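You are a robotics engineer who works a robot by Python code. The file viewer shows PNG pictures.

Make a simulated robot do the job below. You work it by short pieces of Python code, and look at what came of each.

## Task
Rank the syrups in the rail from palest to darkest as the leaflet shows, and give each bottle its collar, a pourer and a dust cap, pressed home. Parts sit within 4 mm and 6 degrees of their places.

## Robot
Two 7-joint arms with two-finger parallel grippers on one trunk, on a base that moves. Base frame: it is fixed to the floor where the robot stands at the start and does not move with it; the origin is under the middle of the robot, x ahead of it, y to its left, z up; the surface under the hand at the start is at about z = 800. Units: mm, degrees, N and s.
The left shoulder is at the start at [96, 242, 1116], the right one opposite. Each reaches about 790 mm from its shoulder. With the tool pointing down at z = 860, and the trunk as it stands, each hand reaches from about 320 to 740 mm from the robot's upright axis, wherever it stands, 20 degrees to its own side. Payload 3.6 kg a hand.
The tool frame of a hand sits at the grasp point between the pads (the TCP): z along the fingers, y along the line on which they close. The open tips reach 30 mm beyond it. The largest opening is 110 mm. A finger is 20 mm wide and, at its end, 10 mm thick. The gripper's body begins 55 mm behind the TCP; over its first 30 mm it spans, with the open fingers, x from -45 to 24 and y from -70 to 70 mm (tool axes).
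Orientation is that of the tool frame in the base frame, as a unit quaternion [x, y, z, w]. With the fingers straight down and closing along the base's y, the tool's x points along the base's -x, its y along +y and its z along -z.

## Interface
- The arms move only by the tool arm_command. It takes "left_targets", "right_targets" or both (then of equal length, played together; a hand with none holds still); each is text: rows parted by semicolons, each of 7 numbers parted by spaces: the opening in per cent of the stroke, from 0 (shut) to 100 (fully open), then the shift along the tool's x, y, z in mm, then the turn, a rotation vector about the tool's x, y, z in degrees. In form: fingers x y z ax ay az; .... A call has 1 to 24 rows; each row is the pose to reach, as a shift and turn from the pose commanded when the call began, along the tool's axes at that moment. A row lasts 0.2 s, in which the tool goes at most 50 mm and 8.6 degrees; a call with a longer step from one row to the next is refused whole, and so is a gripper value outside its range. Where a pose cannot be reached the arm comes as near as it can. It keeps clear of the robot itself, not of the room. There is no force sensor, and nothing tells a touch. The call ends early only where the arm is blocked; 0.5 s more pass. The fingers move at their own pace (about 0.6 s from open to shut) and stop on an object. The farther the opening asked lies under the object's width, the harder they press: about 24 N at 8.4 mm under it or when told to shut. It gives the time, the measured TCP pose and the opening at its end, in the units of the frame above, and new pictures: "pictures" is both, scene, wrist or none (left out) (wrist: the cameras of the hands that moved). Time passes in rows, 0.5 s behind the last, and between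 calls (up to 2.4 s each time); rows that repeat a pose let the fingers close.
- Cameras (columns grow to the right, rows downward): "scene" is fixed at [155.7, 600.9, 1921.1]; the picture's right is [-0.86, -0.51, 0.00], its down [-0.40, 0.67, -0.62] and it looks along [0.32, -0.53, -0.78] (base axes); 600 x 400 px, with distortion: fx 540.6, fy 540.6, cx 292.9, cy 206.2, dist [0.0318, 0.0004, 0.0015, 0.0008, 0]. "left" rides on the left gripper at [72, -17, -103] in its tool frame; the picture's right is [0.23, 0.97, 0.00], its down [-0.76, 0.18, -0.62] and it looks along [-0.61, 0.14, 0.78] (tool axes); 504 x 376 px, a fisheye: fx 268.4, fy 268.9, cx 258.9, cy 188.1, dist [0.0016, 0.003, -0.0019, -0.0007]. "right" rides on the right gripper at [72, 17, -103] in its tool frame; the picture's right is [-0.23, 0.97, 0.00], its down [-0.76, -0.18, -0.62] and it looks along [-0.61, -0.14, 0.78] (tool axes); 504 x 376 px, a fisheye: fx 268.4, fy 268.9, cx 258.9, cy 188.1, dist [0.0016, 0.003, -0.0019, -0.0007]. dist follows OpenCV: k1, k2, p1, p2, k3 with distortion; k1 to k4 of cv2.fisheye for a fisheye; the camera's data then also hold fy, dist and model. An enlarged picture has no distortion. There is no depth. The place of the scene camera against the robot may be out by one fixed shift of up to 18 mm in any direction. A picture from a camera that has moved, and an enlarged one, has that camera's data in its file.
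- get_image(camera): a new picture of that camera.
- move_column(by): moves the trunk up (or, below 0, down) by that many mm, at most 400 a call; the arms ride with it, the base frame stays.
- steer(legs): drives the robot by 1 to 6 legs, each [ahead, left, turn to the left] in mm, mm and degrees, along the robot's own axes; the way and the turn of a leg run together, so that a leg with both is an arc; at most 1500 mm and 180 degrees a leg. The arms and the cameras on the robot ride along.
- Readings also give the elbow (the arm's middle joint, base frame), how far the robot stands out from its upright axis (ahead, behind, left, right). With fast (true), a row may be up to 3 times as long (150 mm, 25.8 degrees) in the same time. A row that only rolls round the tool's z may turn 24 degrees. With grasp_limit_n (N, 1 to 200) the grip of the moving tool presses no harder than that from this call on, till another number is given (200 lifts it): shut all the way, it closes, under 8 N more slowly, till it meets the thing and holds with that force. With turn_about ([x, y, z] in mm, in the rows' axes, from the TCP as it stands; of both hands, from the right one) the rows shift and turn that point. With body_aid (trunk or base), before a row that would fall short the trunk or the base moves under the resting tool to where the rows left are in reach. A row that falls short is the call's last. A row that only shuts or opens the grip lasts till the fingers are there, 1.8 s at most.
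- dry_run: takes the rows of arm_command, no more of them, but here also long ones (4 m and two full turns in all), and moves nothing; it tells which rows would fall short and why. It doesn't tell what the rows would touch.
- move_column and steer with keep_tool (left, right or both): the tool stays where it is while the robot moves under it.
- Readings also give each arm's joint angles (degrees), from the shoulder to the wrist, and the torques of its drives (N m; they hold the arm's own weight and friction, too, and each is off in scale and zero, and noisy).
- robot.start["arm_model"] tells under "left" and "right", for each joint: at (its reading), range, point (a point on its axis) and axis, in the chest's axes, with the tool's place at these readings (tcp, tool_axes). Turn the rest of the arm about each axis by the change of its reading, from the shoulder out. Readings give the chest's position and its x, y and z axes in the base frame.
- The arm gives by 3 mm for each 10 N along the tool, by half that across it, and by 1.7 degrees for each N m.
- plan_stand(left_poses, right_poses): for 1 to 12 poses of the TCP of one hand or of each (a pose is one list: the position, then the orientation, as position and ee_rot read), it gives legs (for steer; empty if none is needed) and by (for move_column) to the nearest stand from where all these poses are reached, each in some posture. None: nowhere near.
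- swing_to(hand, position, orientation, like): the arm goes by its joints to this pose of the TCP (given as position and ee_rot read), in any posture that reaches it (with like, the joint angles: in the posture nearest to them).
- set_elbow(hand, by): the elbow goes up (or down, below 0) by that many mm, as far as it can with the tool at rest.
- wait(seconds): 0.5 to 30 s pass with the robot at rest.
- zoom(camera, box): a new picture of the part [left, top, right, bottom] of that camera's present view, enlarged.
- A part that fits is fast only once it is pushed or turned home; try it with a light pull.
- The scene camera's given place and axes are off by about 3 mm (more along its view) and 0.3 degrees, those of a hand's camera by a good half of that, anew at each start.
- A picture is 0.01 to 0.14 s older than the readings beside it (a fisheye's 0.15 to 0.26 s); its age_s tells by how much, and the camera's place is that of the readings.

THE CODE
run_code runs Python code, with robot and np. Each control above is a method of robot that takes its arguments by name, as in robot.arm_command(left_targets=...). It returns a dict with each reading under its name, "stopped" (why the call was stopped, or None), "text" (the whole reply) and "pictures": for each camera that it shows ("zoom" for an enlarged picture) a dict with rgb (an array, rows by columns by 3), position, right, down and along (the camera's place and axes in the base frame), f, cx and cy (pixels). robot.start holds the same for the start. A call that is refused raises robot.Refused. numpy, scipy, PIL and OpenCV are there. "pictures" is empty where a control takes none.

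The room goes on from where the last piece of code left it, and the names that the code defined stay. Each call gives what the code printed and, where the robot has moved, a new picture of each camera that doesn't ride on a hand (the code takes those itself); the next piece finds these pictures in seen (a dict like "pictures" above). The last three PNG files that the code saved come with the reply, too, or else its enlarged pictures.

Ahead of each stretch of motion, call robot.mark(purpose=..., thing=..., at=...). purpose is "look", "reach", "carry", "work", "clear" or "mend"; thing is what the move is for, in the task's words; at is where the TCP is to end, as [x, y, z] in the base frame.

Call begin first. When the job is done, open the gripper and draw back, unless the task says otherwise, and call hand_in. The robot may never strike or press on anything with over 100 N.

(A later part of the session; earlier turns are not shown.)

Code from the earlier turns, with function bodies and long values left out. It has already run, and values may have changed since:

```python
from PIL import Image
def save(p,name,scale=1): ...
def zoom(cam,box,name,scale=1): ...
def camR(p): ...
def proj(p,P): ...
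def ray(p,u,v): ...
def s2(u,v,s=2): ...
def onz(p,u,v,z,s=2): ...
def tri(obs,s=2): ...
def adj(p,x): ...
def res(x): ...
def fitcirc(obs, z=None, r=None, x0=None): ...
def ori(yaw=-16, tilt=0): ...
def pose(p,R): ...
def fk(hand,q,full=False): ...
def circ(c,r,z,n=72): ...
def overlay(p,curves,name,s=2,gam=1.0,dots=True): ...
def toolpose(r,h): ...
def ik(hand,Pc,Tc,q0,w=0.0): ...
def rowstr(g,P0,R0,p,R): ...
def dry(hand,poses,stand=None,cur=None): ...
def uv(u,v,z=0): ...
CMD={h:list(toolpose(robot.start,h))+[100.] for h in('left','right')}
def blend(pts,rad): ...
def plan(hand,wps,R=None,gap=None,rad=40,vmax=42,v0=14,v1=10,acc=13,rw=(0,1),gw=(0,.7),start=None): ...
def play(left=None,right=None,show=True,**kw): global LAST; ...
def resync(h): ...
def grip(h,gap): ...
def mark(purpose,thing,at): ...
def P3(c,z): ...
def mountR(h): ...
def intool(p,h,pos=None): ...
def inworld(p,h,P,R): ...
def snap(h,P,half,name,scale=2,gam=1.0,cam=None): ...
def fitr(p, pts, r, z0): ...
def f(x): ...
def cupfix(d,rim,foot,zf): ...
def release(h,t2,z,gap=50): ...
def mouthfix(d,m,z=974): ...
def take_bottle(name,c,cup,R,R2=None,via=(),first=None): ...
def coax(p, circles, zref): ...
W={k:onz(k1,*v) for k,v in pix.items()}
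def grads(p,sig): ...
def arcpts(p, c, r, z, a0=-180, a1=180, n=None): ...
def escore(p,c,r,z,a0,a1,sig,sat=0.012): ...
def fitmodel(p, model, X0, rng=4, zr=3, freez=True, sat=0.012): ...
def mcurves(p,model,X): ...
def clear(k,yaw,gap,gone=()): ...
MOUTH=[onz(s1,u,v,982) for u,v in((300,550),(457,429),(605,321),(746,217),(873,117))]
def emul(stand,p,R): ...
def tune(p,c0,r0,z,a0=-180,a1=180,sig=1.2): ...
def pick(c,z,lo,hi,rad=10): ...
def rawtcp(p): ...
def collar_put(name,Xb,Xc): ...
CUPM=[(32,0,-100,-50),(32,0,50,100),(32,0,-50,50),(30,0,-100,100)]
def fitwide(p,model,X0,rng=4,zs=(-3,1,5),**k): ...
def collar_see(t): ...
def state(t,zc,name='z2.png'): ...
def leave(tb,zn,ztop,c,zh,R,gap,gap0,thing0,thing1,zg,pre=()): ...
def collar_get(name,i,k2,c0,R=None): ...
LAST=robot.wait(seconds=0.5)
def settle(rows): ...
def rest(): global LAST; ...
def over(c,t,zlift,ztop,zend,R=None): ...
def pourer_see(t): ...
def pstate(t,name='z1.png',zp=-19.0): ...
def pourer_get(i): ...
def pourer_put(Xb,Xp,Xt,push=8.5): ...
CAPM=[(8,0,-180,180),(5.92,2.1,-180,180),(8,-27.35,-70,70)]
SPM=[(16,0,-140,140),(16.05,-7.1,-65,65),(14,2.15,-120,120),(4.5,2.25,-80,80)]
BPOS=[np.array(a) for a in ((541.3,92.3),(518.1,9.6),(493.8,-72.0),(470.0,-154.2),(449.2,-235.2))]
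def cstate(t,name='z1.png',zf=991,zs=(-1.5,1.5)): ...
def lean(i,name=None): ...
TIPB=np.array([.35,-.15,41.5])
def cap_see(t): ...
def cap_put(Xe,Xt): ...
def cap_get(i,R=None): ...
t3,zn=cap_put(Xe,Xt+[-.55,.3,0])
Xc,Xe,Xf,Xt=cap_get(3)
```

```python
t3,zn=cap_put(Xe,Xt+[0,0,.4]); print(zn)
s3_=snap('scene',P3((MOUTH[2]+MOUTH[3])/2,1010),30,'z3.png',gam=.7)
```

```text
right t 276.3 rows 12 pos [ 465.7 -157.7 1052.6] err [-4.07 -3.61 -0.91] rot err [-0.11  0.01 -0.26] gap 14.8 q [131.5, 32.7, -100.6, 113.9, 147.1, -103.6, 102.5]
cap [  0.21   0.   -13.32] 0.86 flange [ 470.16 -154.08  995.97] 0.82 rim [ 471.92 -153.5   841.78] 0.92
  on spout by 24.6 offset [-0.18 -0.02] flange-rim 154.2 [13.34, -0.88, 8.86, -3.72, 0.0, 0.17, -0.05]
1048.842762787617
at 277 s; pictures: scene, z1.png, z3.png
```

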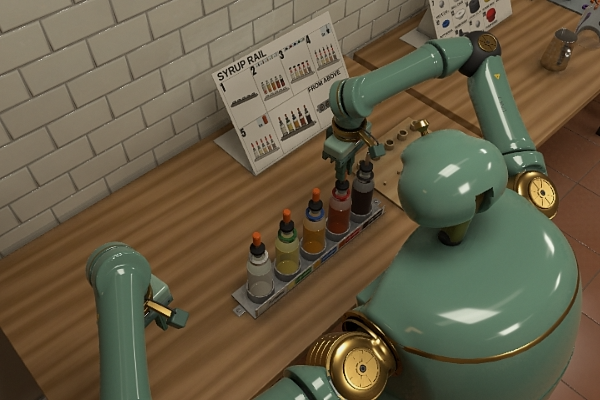

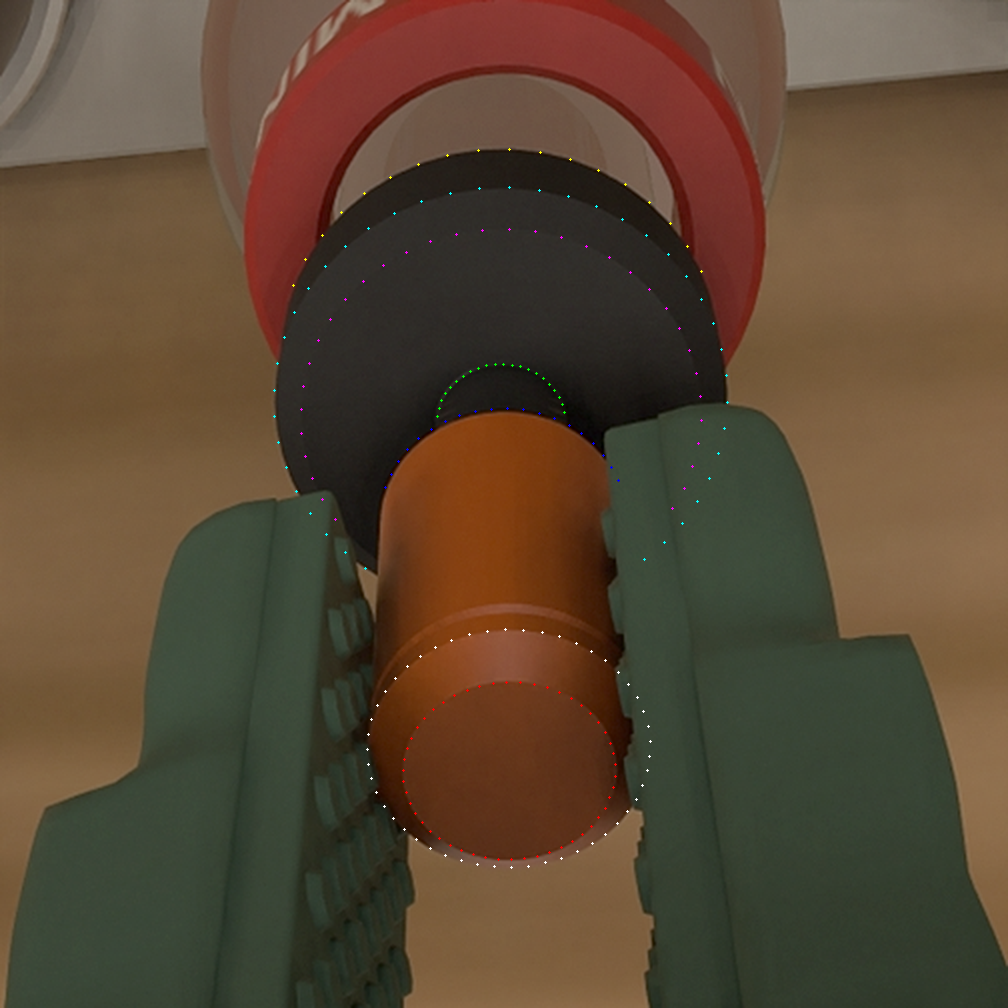

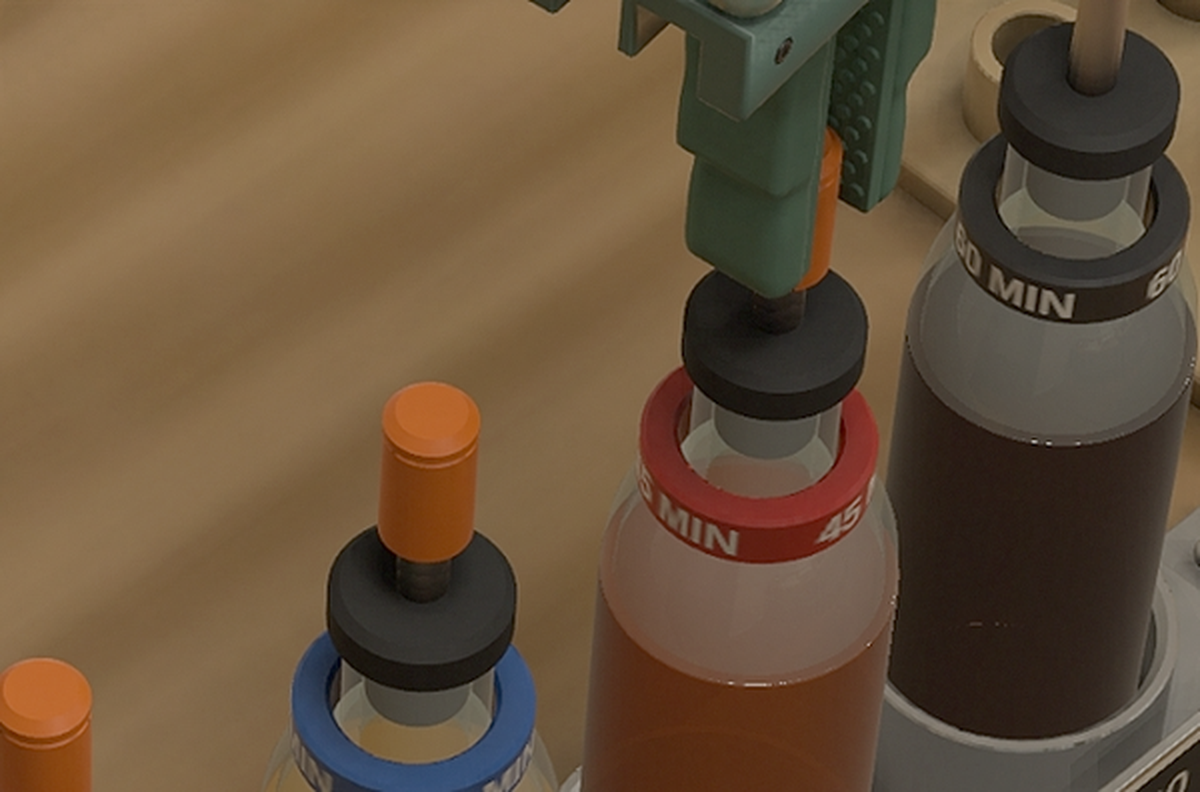

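```python
leave(t3,1048.8,1090,W['c5'][:2]+[1.2,0],885,ori(0),30,30,'dust cap','dust cap',854); rest()
c=CMD['right'][0][:2]
k2=snap('right',P3(c,826),42,None)
X,sc=fitmodel(k2,CAPM,P3(c,839.5),rng=5,zr=3); print('on the board',X,sc); assert sc>.6
overlay(k2,mcurves(k2,CAPM,X),'z2.png',gam=.8)
pick(X[:2],.5*(X[2]+839.3)+15,13,17.5)
t=BPOS[4]+[.4,0]
mark('carry','dust cap',P3(t,1052))
play(right=over(X,t,905,1106,1082)); rest(); assert LAST['right_finger_gap']>13
P0=CMD['right'][0]
h=snap('right',P3(t,(P0[2]-13+990)/2-3),52,None); hb=snap('right',P0-[0,0,25],42,None)
Xc,sc=fitmodel(hb,[(8,0,-60,60),(8,0,120,240),(5.92,2.1,-180,180),(8,-27.35,-60,60)],P0-[0,0,15.3],rng=2.5,zr=3)
Xe,se=fitmodel(hb,[(8,0,-65,65)],Xc-[0,0,27.35],rng=1,freez=False)
Xf,sf=fitwide(h,[(16,0,-120,120)]+SPM[1:],P3(t,991),rng=4,zs=(-1,0,1,2)); Xt=Xf+TIPB
print('cap',Xc-P0,sc,'end-top',(Xe-Xc)[:2],'flange',Xf,sf,'shift',(Xt-Xe)[:2],'clear by',round(Xe[2]-Xt[2],1))
overlay(h,mcurves(h,SPM,Xf)+mcurves(h,CAPM,Xc),'z1.png',gam=.75)
```

```text
right t 281.0 rows 12 pos [ 390.1 -522.5  885.4] err [-3.68 -2.69  0.4 ] rot err [-0.11 -0.   -0.11] gap 30.1 q [107.2, 80.4, -103.9, 99.3, 118.8, -97.2, 32.3]
on the board [ 395.11 -520.85  837.42] 0.83
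right t 282.8 rows 4 pos [ 391.4 -523.6  854.3] err [-3.71 -2.75  0.94] rot err [-0.11 -0.11 -0.11] gap 15.3 q [102.9, 79.1, -104.8, 97.3, 115.0, -90.7, 29.3]
right t 286.1 rows 14 pos [ 442.3 -238.1 1081.1] err [-7.3 -2.9 -0.9] rot err [-0.11 -0.   -0.11] gap 15.2 q [133.7, 47.0, -98.6, 116.1, 153.7, -115.2, 90.7]
cap [ -0.19  -0.01 -15.79] 0.86 end-top [0.14 0.08] flange [ 452.13 -235.89  991.96] 0.78 shift [ 2.92 -0.91] clear by 5.4
at 287 s; pictures: scene, z2.png, z1.png
```

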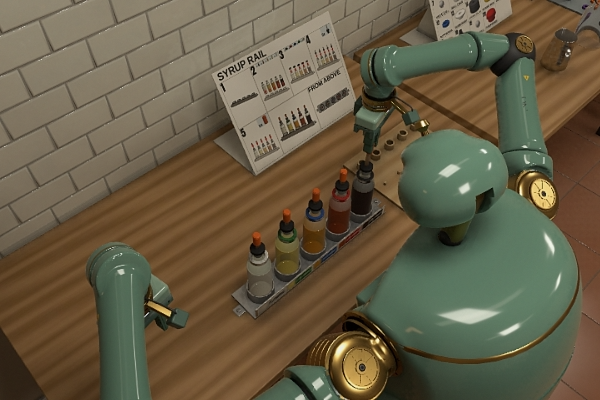

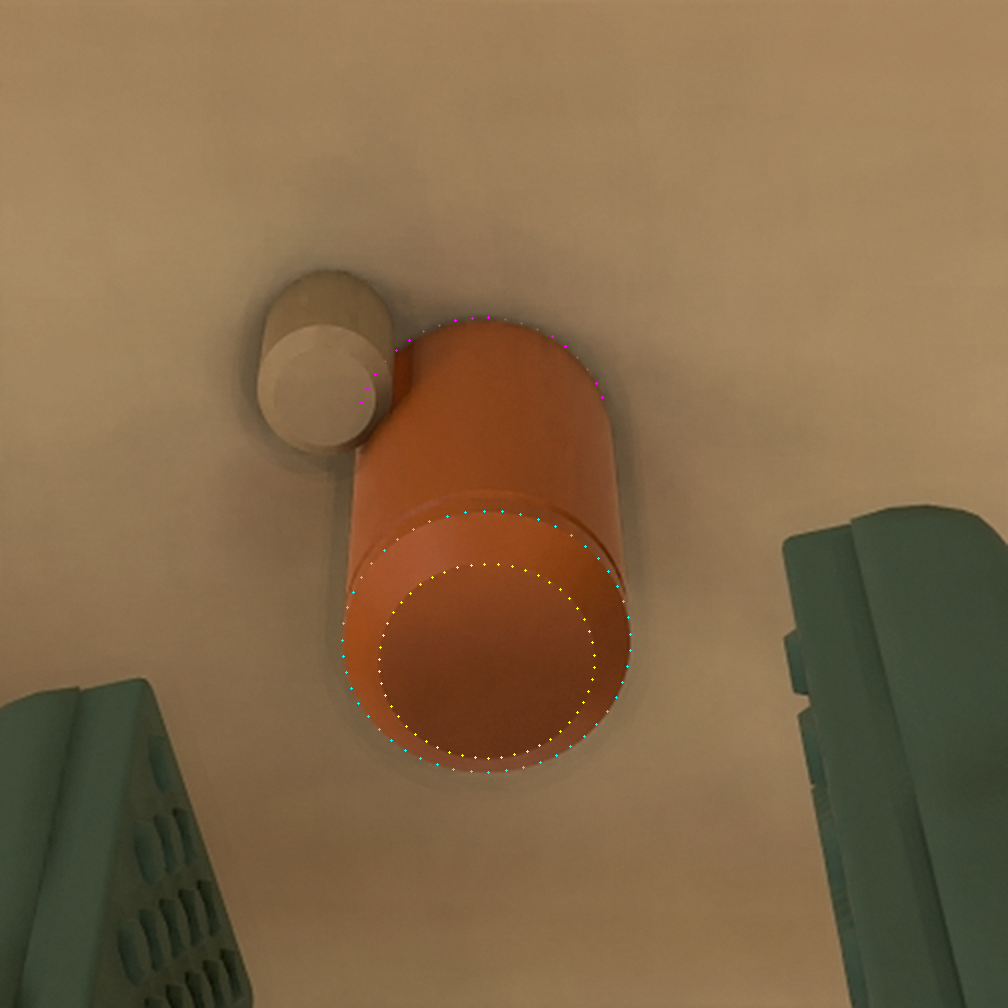

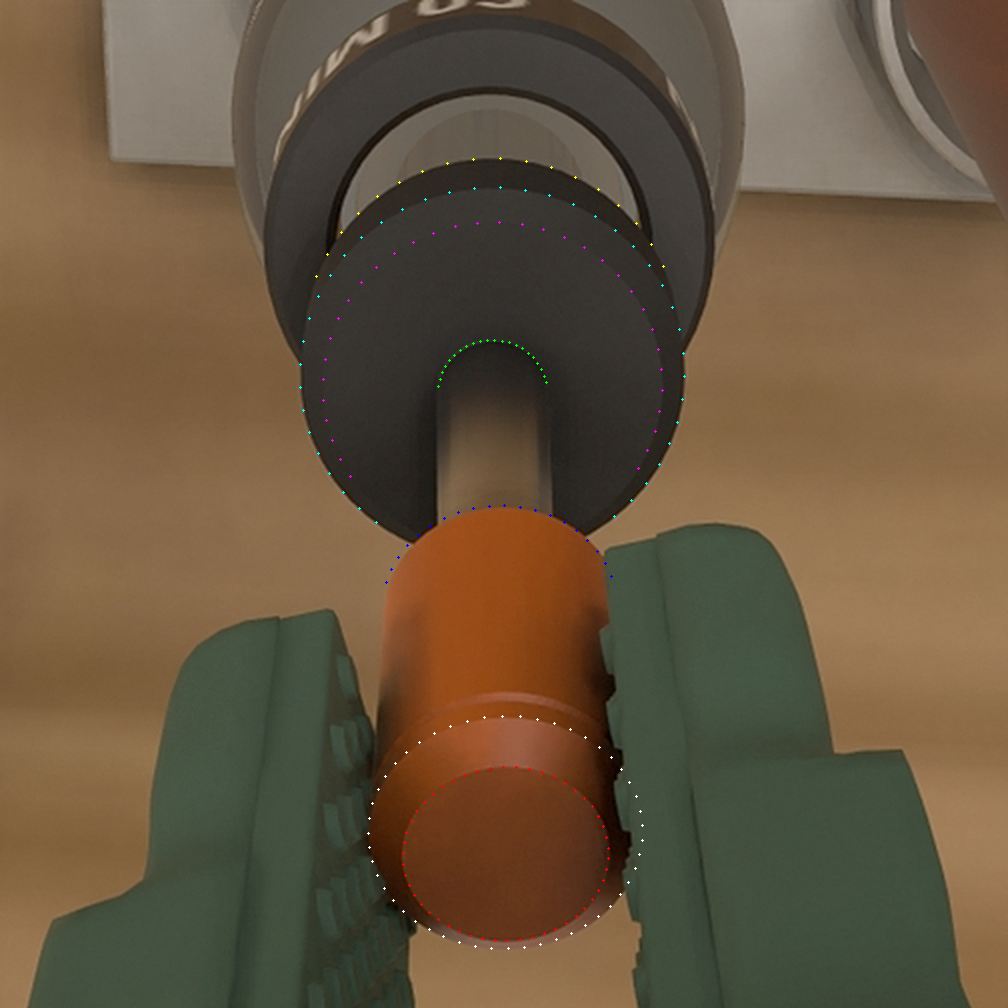

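```python
R0=CMD['right'][1]; t3=P0[:2]+(Xt-Xe)[:2]*.65
play(right=[[P3(t3,P0[2]-1.5),R0,0.],[P3(t3,P0[2]-3),R0,0.]]); rest()
P0=CMD['right'][0]
h=snap('right',P3(t,(P0[2]-13+990)/2-3),52,None); hb=snap('right',P0-[0,0,25],42,None)
Xc,sc=fitmodel(hb,[(8,0,-60,60),(8,0,120,240),(5.92,2.1,-180,180),(8,-27.35,-60,60)],P0-[0,0,15.3],rng=2.5,zr=3)
Xe,se=fitmodel(hb,[(8,0,-65,65)],Xc-[0,0,27.35],rng=1,freez=False)
Xf,sf=fitwide(h,[(16,0,-120,120)]+SPM[1:],P3(t3,991),rng=4,zs=(-1,0,1,2)); Xt=Xf+TIPB
print('cap',Xc-P0,sc,'flange',Xf,sf,'shift',(Xt-Xe)[:2],'clear by',round(Xe[2]-Xt[2],1))
overlay(h,mcurves(h,SPM,Xf)+mcurves(h,CAPM,Xc),'z1.png',gam=.75)
```

```text
right t 287.3 rows 2 pos [ 447.3 -237.5 1077.3] err [-4.2  -1.71 -1.7 ] rot err [-0.11 -0.   -0.23] gap 15.2 q [132.9, 46.6, -98.7, 115.6, 152.9, -114.9, 90.3]
cap [ -0.16  -0.02 -15.82] 0.86 flange [ 450.28 -236.39  992.16] 0.79 shift [-0.84 -0.8 ] clear by 2.2
at 288 s; pictures: scene, z1.png
```

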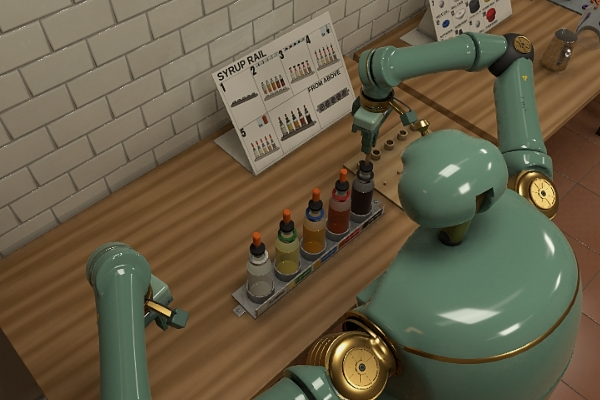

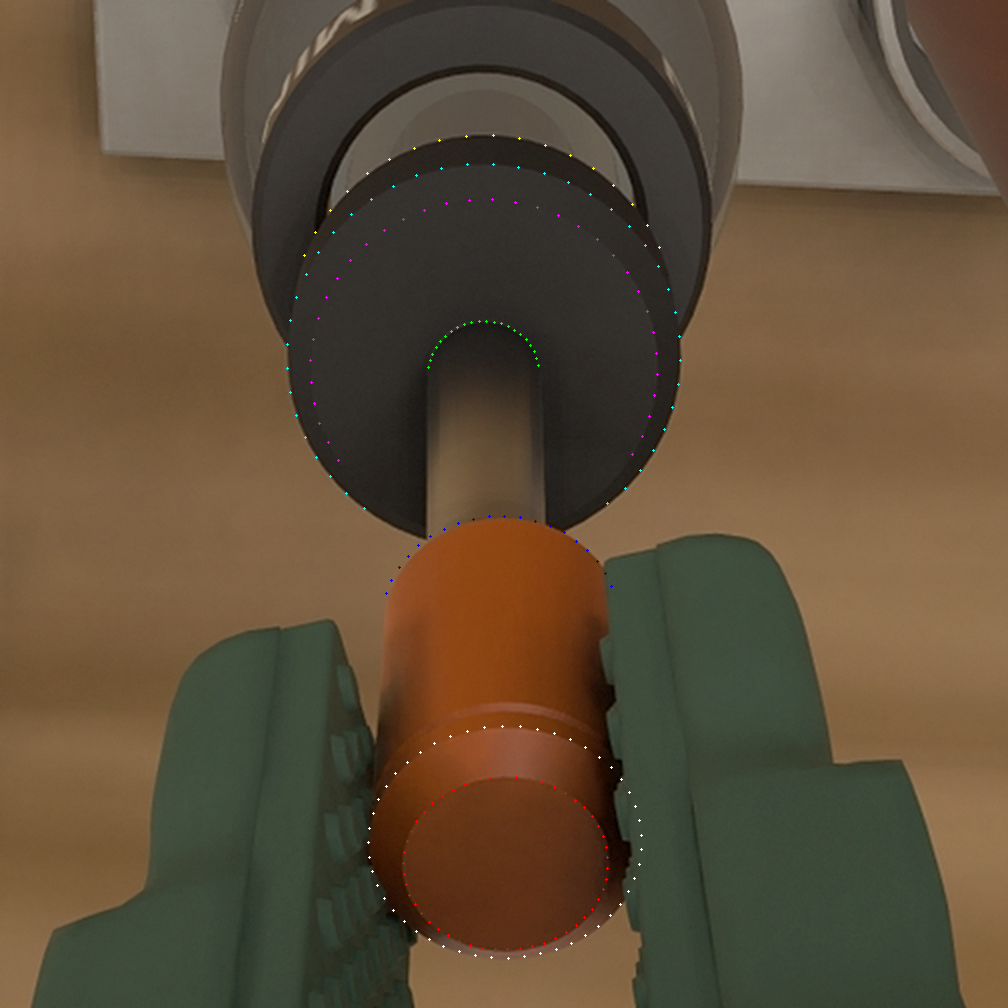

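```python
def cstate(t,name='z1.png',zf=991,zs=(-1.5,1.5)):
    P0=CMD['right'][0]
    h=snap('right',P3(t,(P0[2]-15+zf)/2-3),52,None); hb=snap('right',P0-[0,0,27],42,None); hh=snap('right',P3(t,850),42,None)
    Xc,sc=fitwide(hb,[(8,0,-60,60),(8,0,120,240),(5.92,2.1,-180,180),(8,-27.35,-45,45)],P0-[0,0,15.5],rng=2,zs=(0,4))
    Xf,sf=fitwide(h,[(16,0,-85,85),(16.05,-7.1,-65,65),(14,2.15,-70,70),(4.5,2.25,-60,60)],P3(t,zf),rng=2.5,zs=zs)
    Xr,sr=fitwide(hh,CUPM,P3(t,zf-150),rng=2.5,zs=(-3,0,3))
    print('cap',Xc-P0,sc,'flange',Xf,sf,'rim',Xr,sr)
    print('  on spout by',round(Xf[2]+41.5-(Xc[2]-27.35),1),'offset',(Xc-Xf)[:2],'flange-rim',round(Xf[2]-Xr[2],1),LAST['right_joint torques'])
    overlay(h,mcurves(h,SPM,Xf)+mcurves(h,CAPM,Xc),name,gam=.75); return Xc,Xf,Xr
t3,zn=cap_put(Xe,Xt); print(t3,zn,CMD['right'][0])
```

```text
right t 290.5 rows 12 pos [ 448.4 -240.1 1054.5] err [-2.26 -3.51 -2.43] rot err [-0.11 -0.   -0.11] gap 15.2 q [129.8, 47.6, -98.9, 117.5, 148.4, -112.4, 89.6]
cap [ -0.51   0.1  -14.33] 0.87 flange [ 449.85 -236.42  998.75] 0.81 rim [ 447.84 -234.94  842.83] 0.93
  on spout by 25.0 offset [ 0.3  -0.07] flange-rim 155.9 [12.55, -2.25, 8.99, -3.45, -0.04, 0.18, -0.06]
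[ 450.66 -236.59] 1049.4849240769338 [ 450.66 -236.59 1056.93]
at 291 s; pictures: scene, z1.png
```

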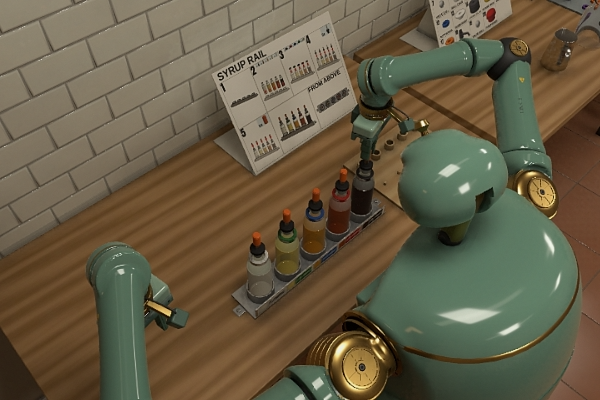

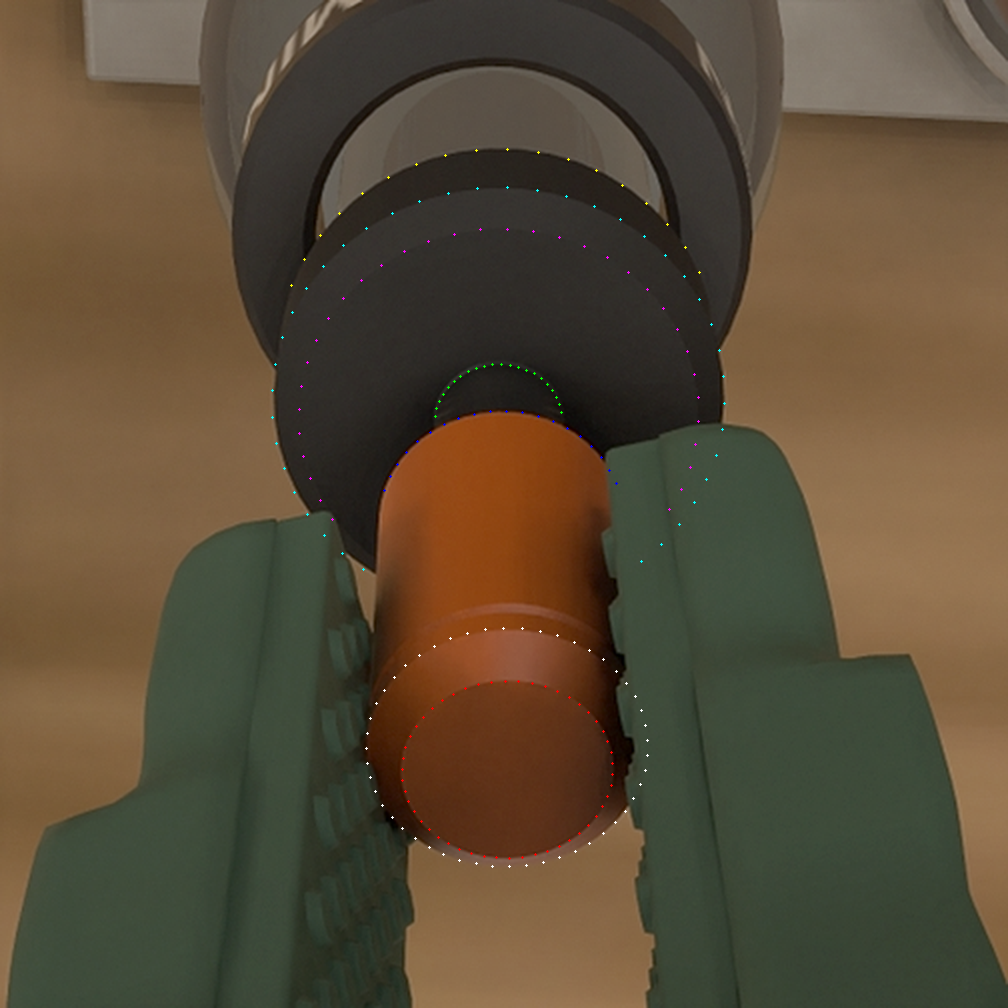

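```python
R0=CMD['right'][1]; zn=1051.0
mark('clear','dust cap',[400,-400,1105])
rel=[[P3(t3,zn),R0,0.],[P3(t3,zn),R0,30/1.1]]
rows=rel+plan('right',[P3(t3,1105),[400,-400,1105]],gap=70,rad=25,start=rel[-1])
for r_ in rows: print(np.round(r_[0],1),round(r_[2],1))
print(dry('right',[(np.array([400,-400,1105.]),R0)],cur=LAST) if False else '')
```

```text
[ 450.7 -236.6 1051. ] 0.0
[ 450.7 -236.6 1051. ] 27.3
[ 450.7 -236.6 1063.9] 30.4
[ 450.4 -237.5 1088.7] 36.4
[ 441.8 -265.3 1105. ] 45.3
[ 430.3 -302.3 1105. ] 54.6
[ 418.8 -339.3 1105. ] 63.6
[ 409. -371. 1105.] 63.6
[ 402.7 -391.2 1105. ] 63.6
[ 400. -400. 1105.] 63.6
at 291 s; pictures: none, as the robot has not moved
```

```python
play(right=rows)
z=snap('scene',P3(MOUTH[2],930),95,'z1.png',gam=.7)
z=snap('scene',P3(MOUTH[3],1000),50,'z2.png',gam=.7)
z=snap('scene',P3(MOUTH[1],1000),50,'z3.png',gam=.7)
```

```text
right t 293.6 rows 10 pos [ 398.2 -403.2 1103.6] err [-1.8 -3.2 -1.4] rot err [ 0.23 -0.23 -0.11] gap 70.1 q [141.0, 69.4, -103.6, 109.0, 161.7, -136.1, 76.3]
at 294 s; pictures: scene, z1.png, z2.png, z3.png
```

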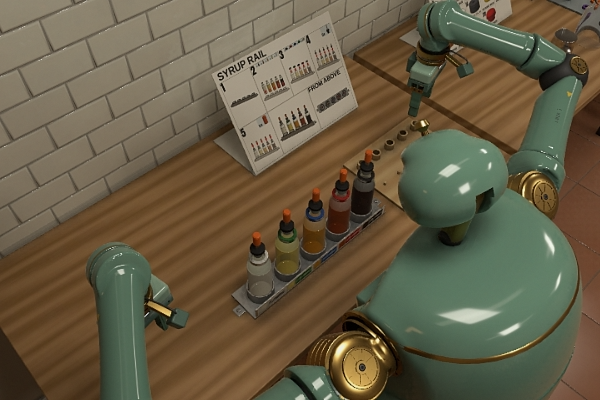

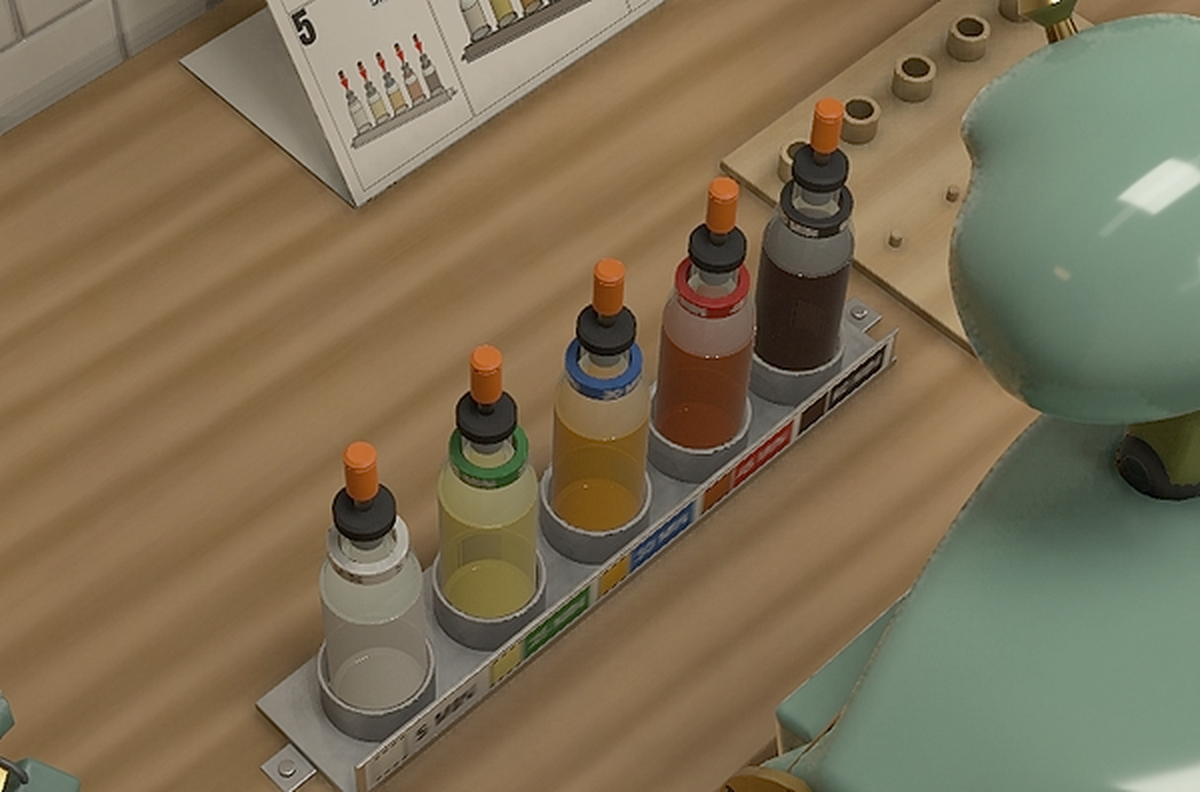

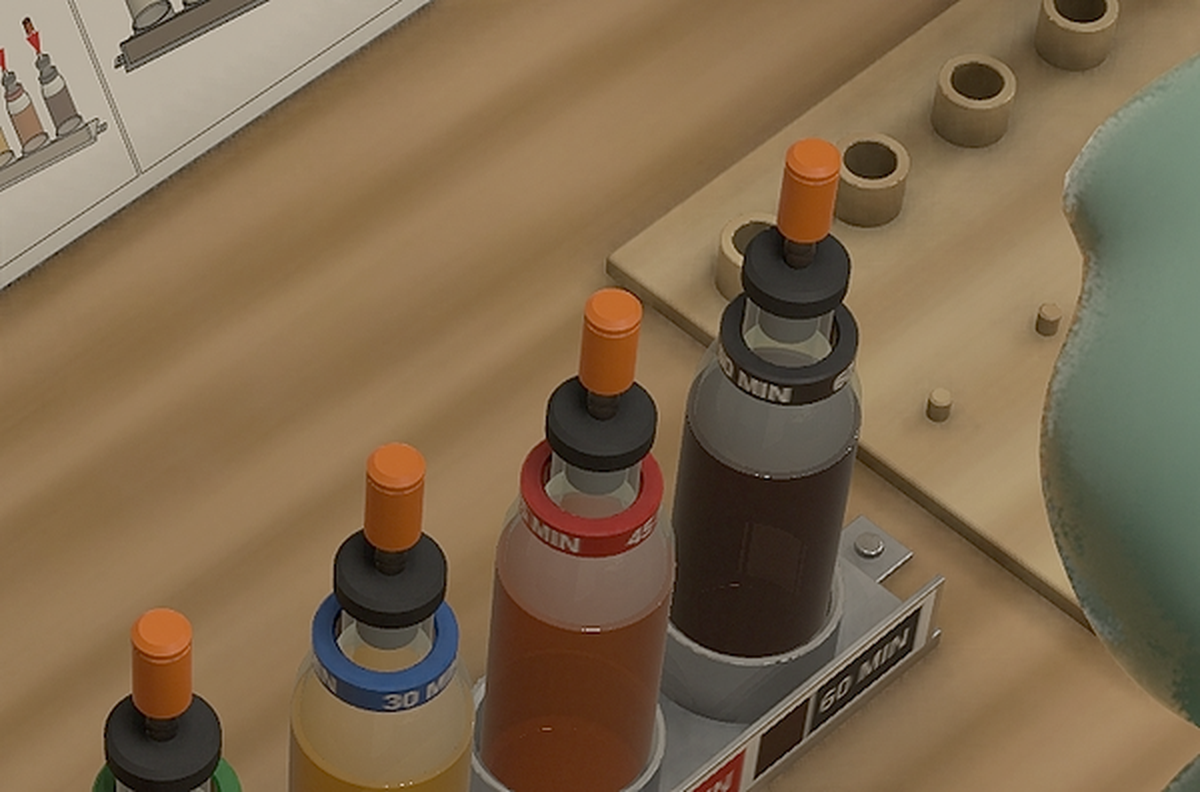

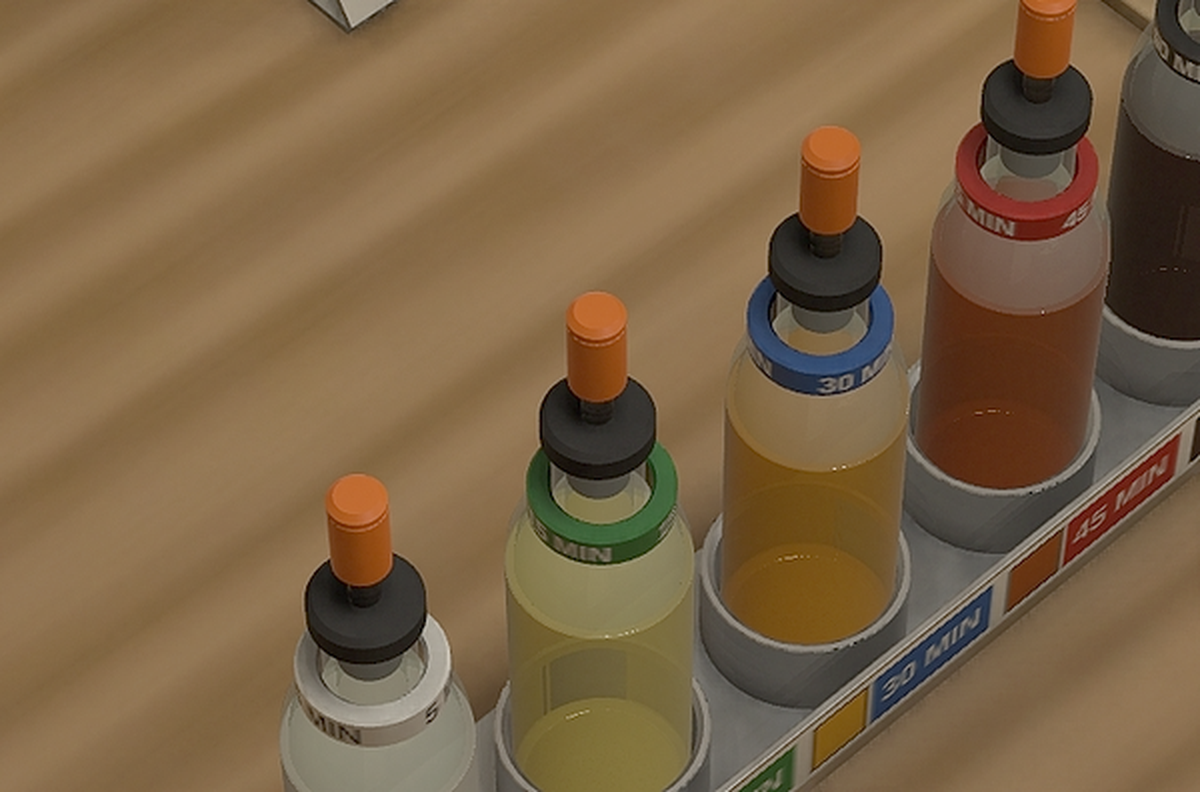

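```python
for i,b in enumerate([[205,5,365,180],[270,60,365,150],[235,115,300,175]]):
    z=robot.zoom(camera='scene',box=b)['pictures']['zoom']
    a=np.asarray(z['rgb']).astype(float)/255
    Image.fromarray((255*a**.75).astype(np.uint8)).resize((a.shape[1]*2,a.shape[0]*2),Image.LANCZOS).save(f'z{i+1}.png')
```

```text
at 294 s; pictures: z1.png, z2.png, z3.png
```

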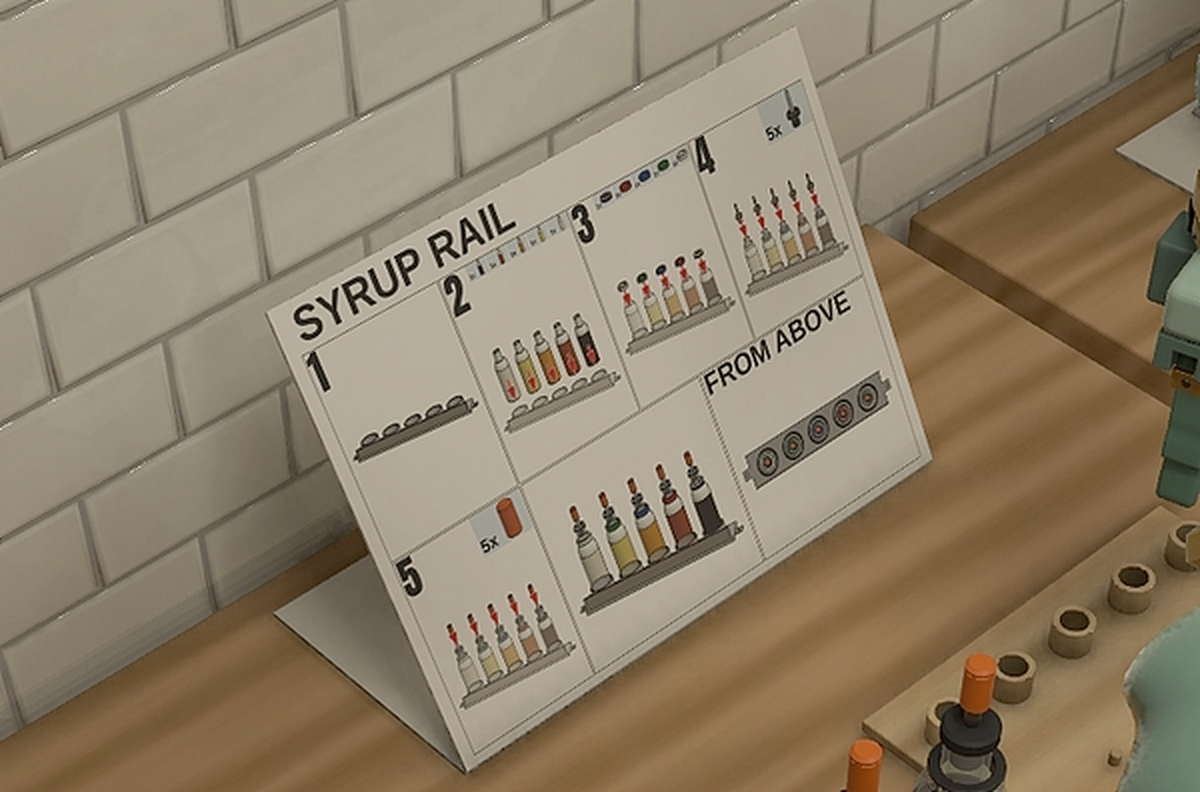

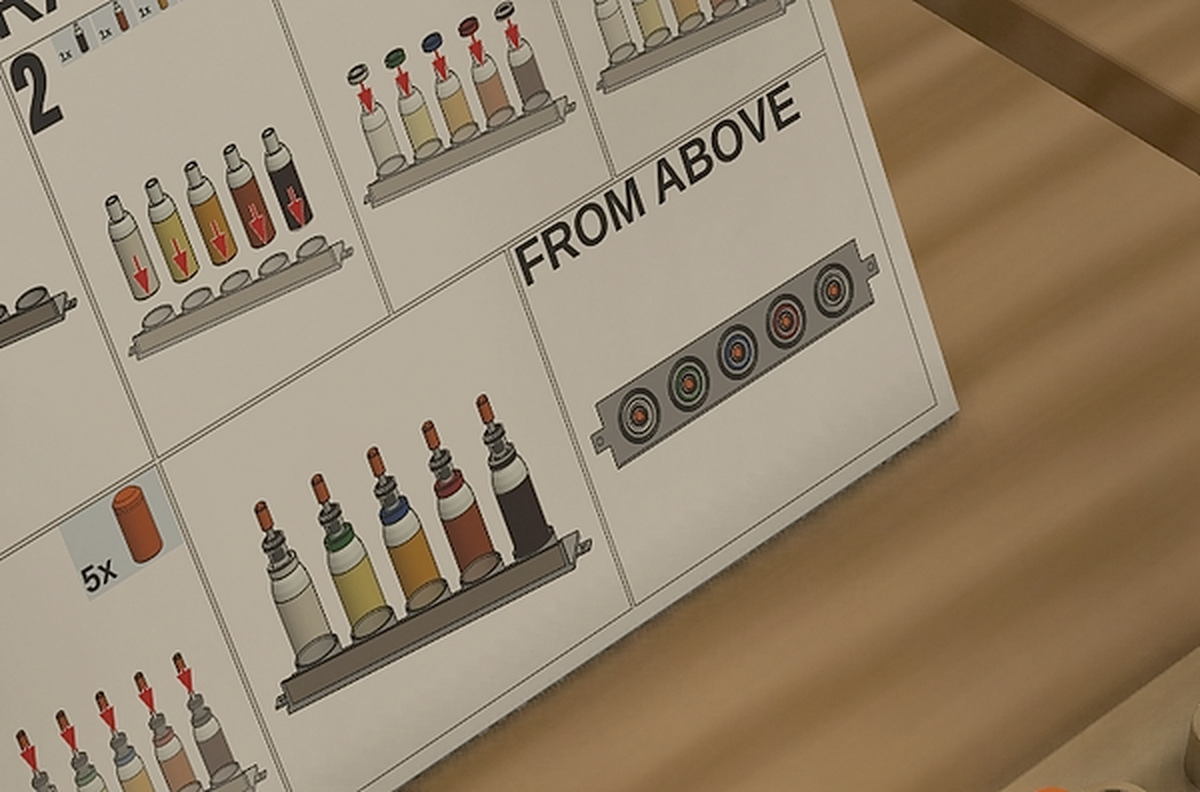

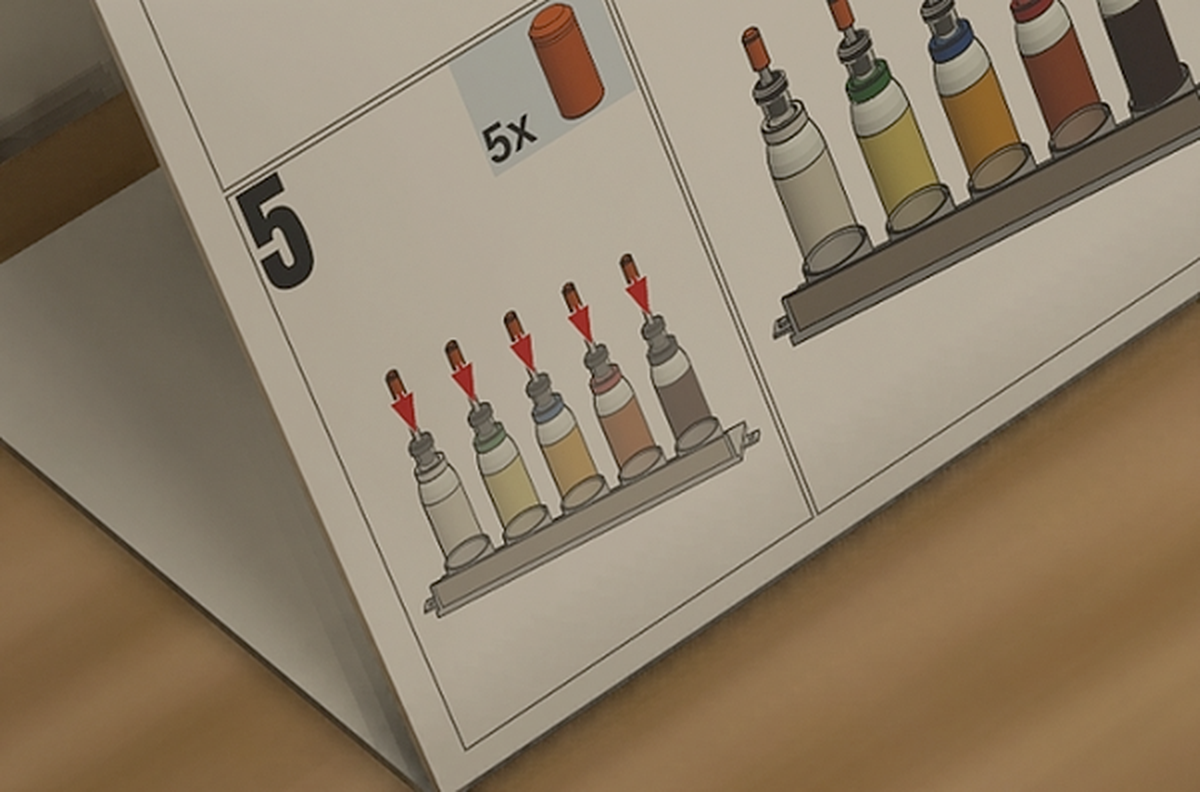

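Request:
hand_in()

```text
Handed in.
```

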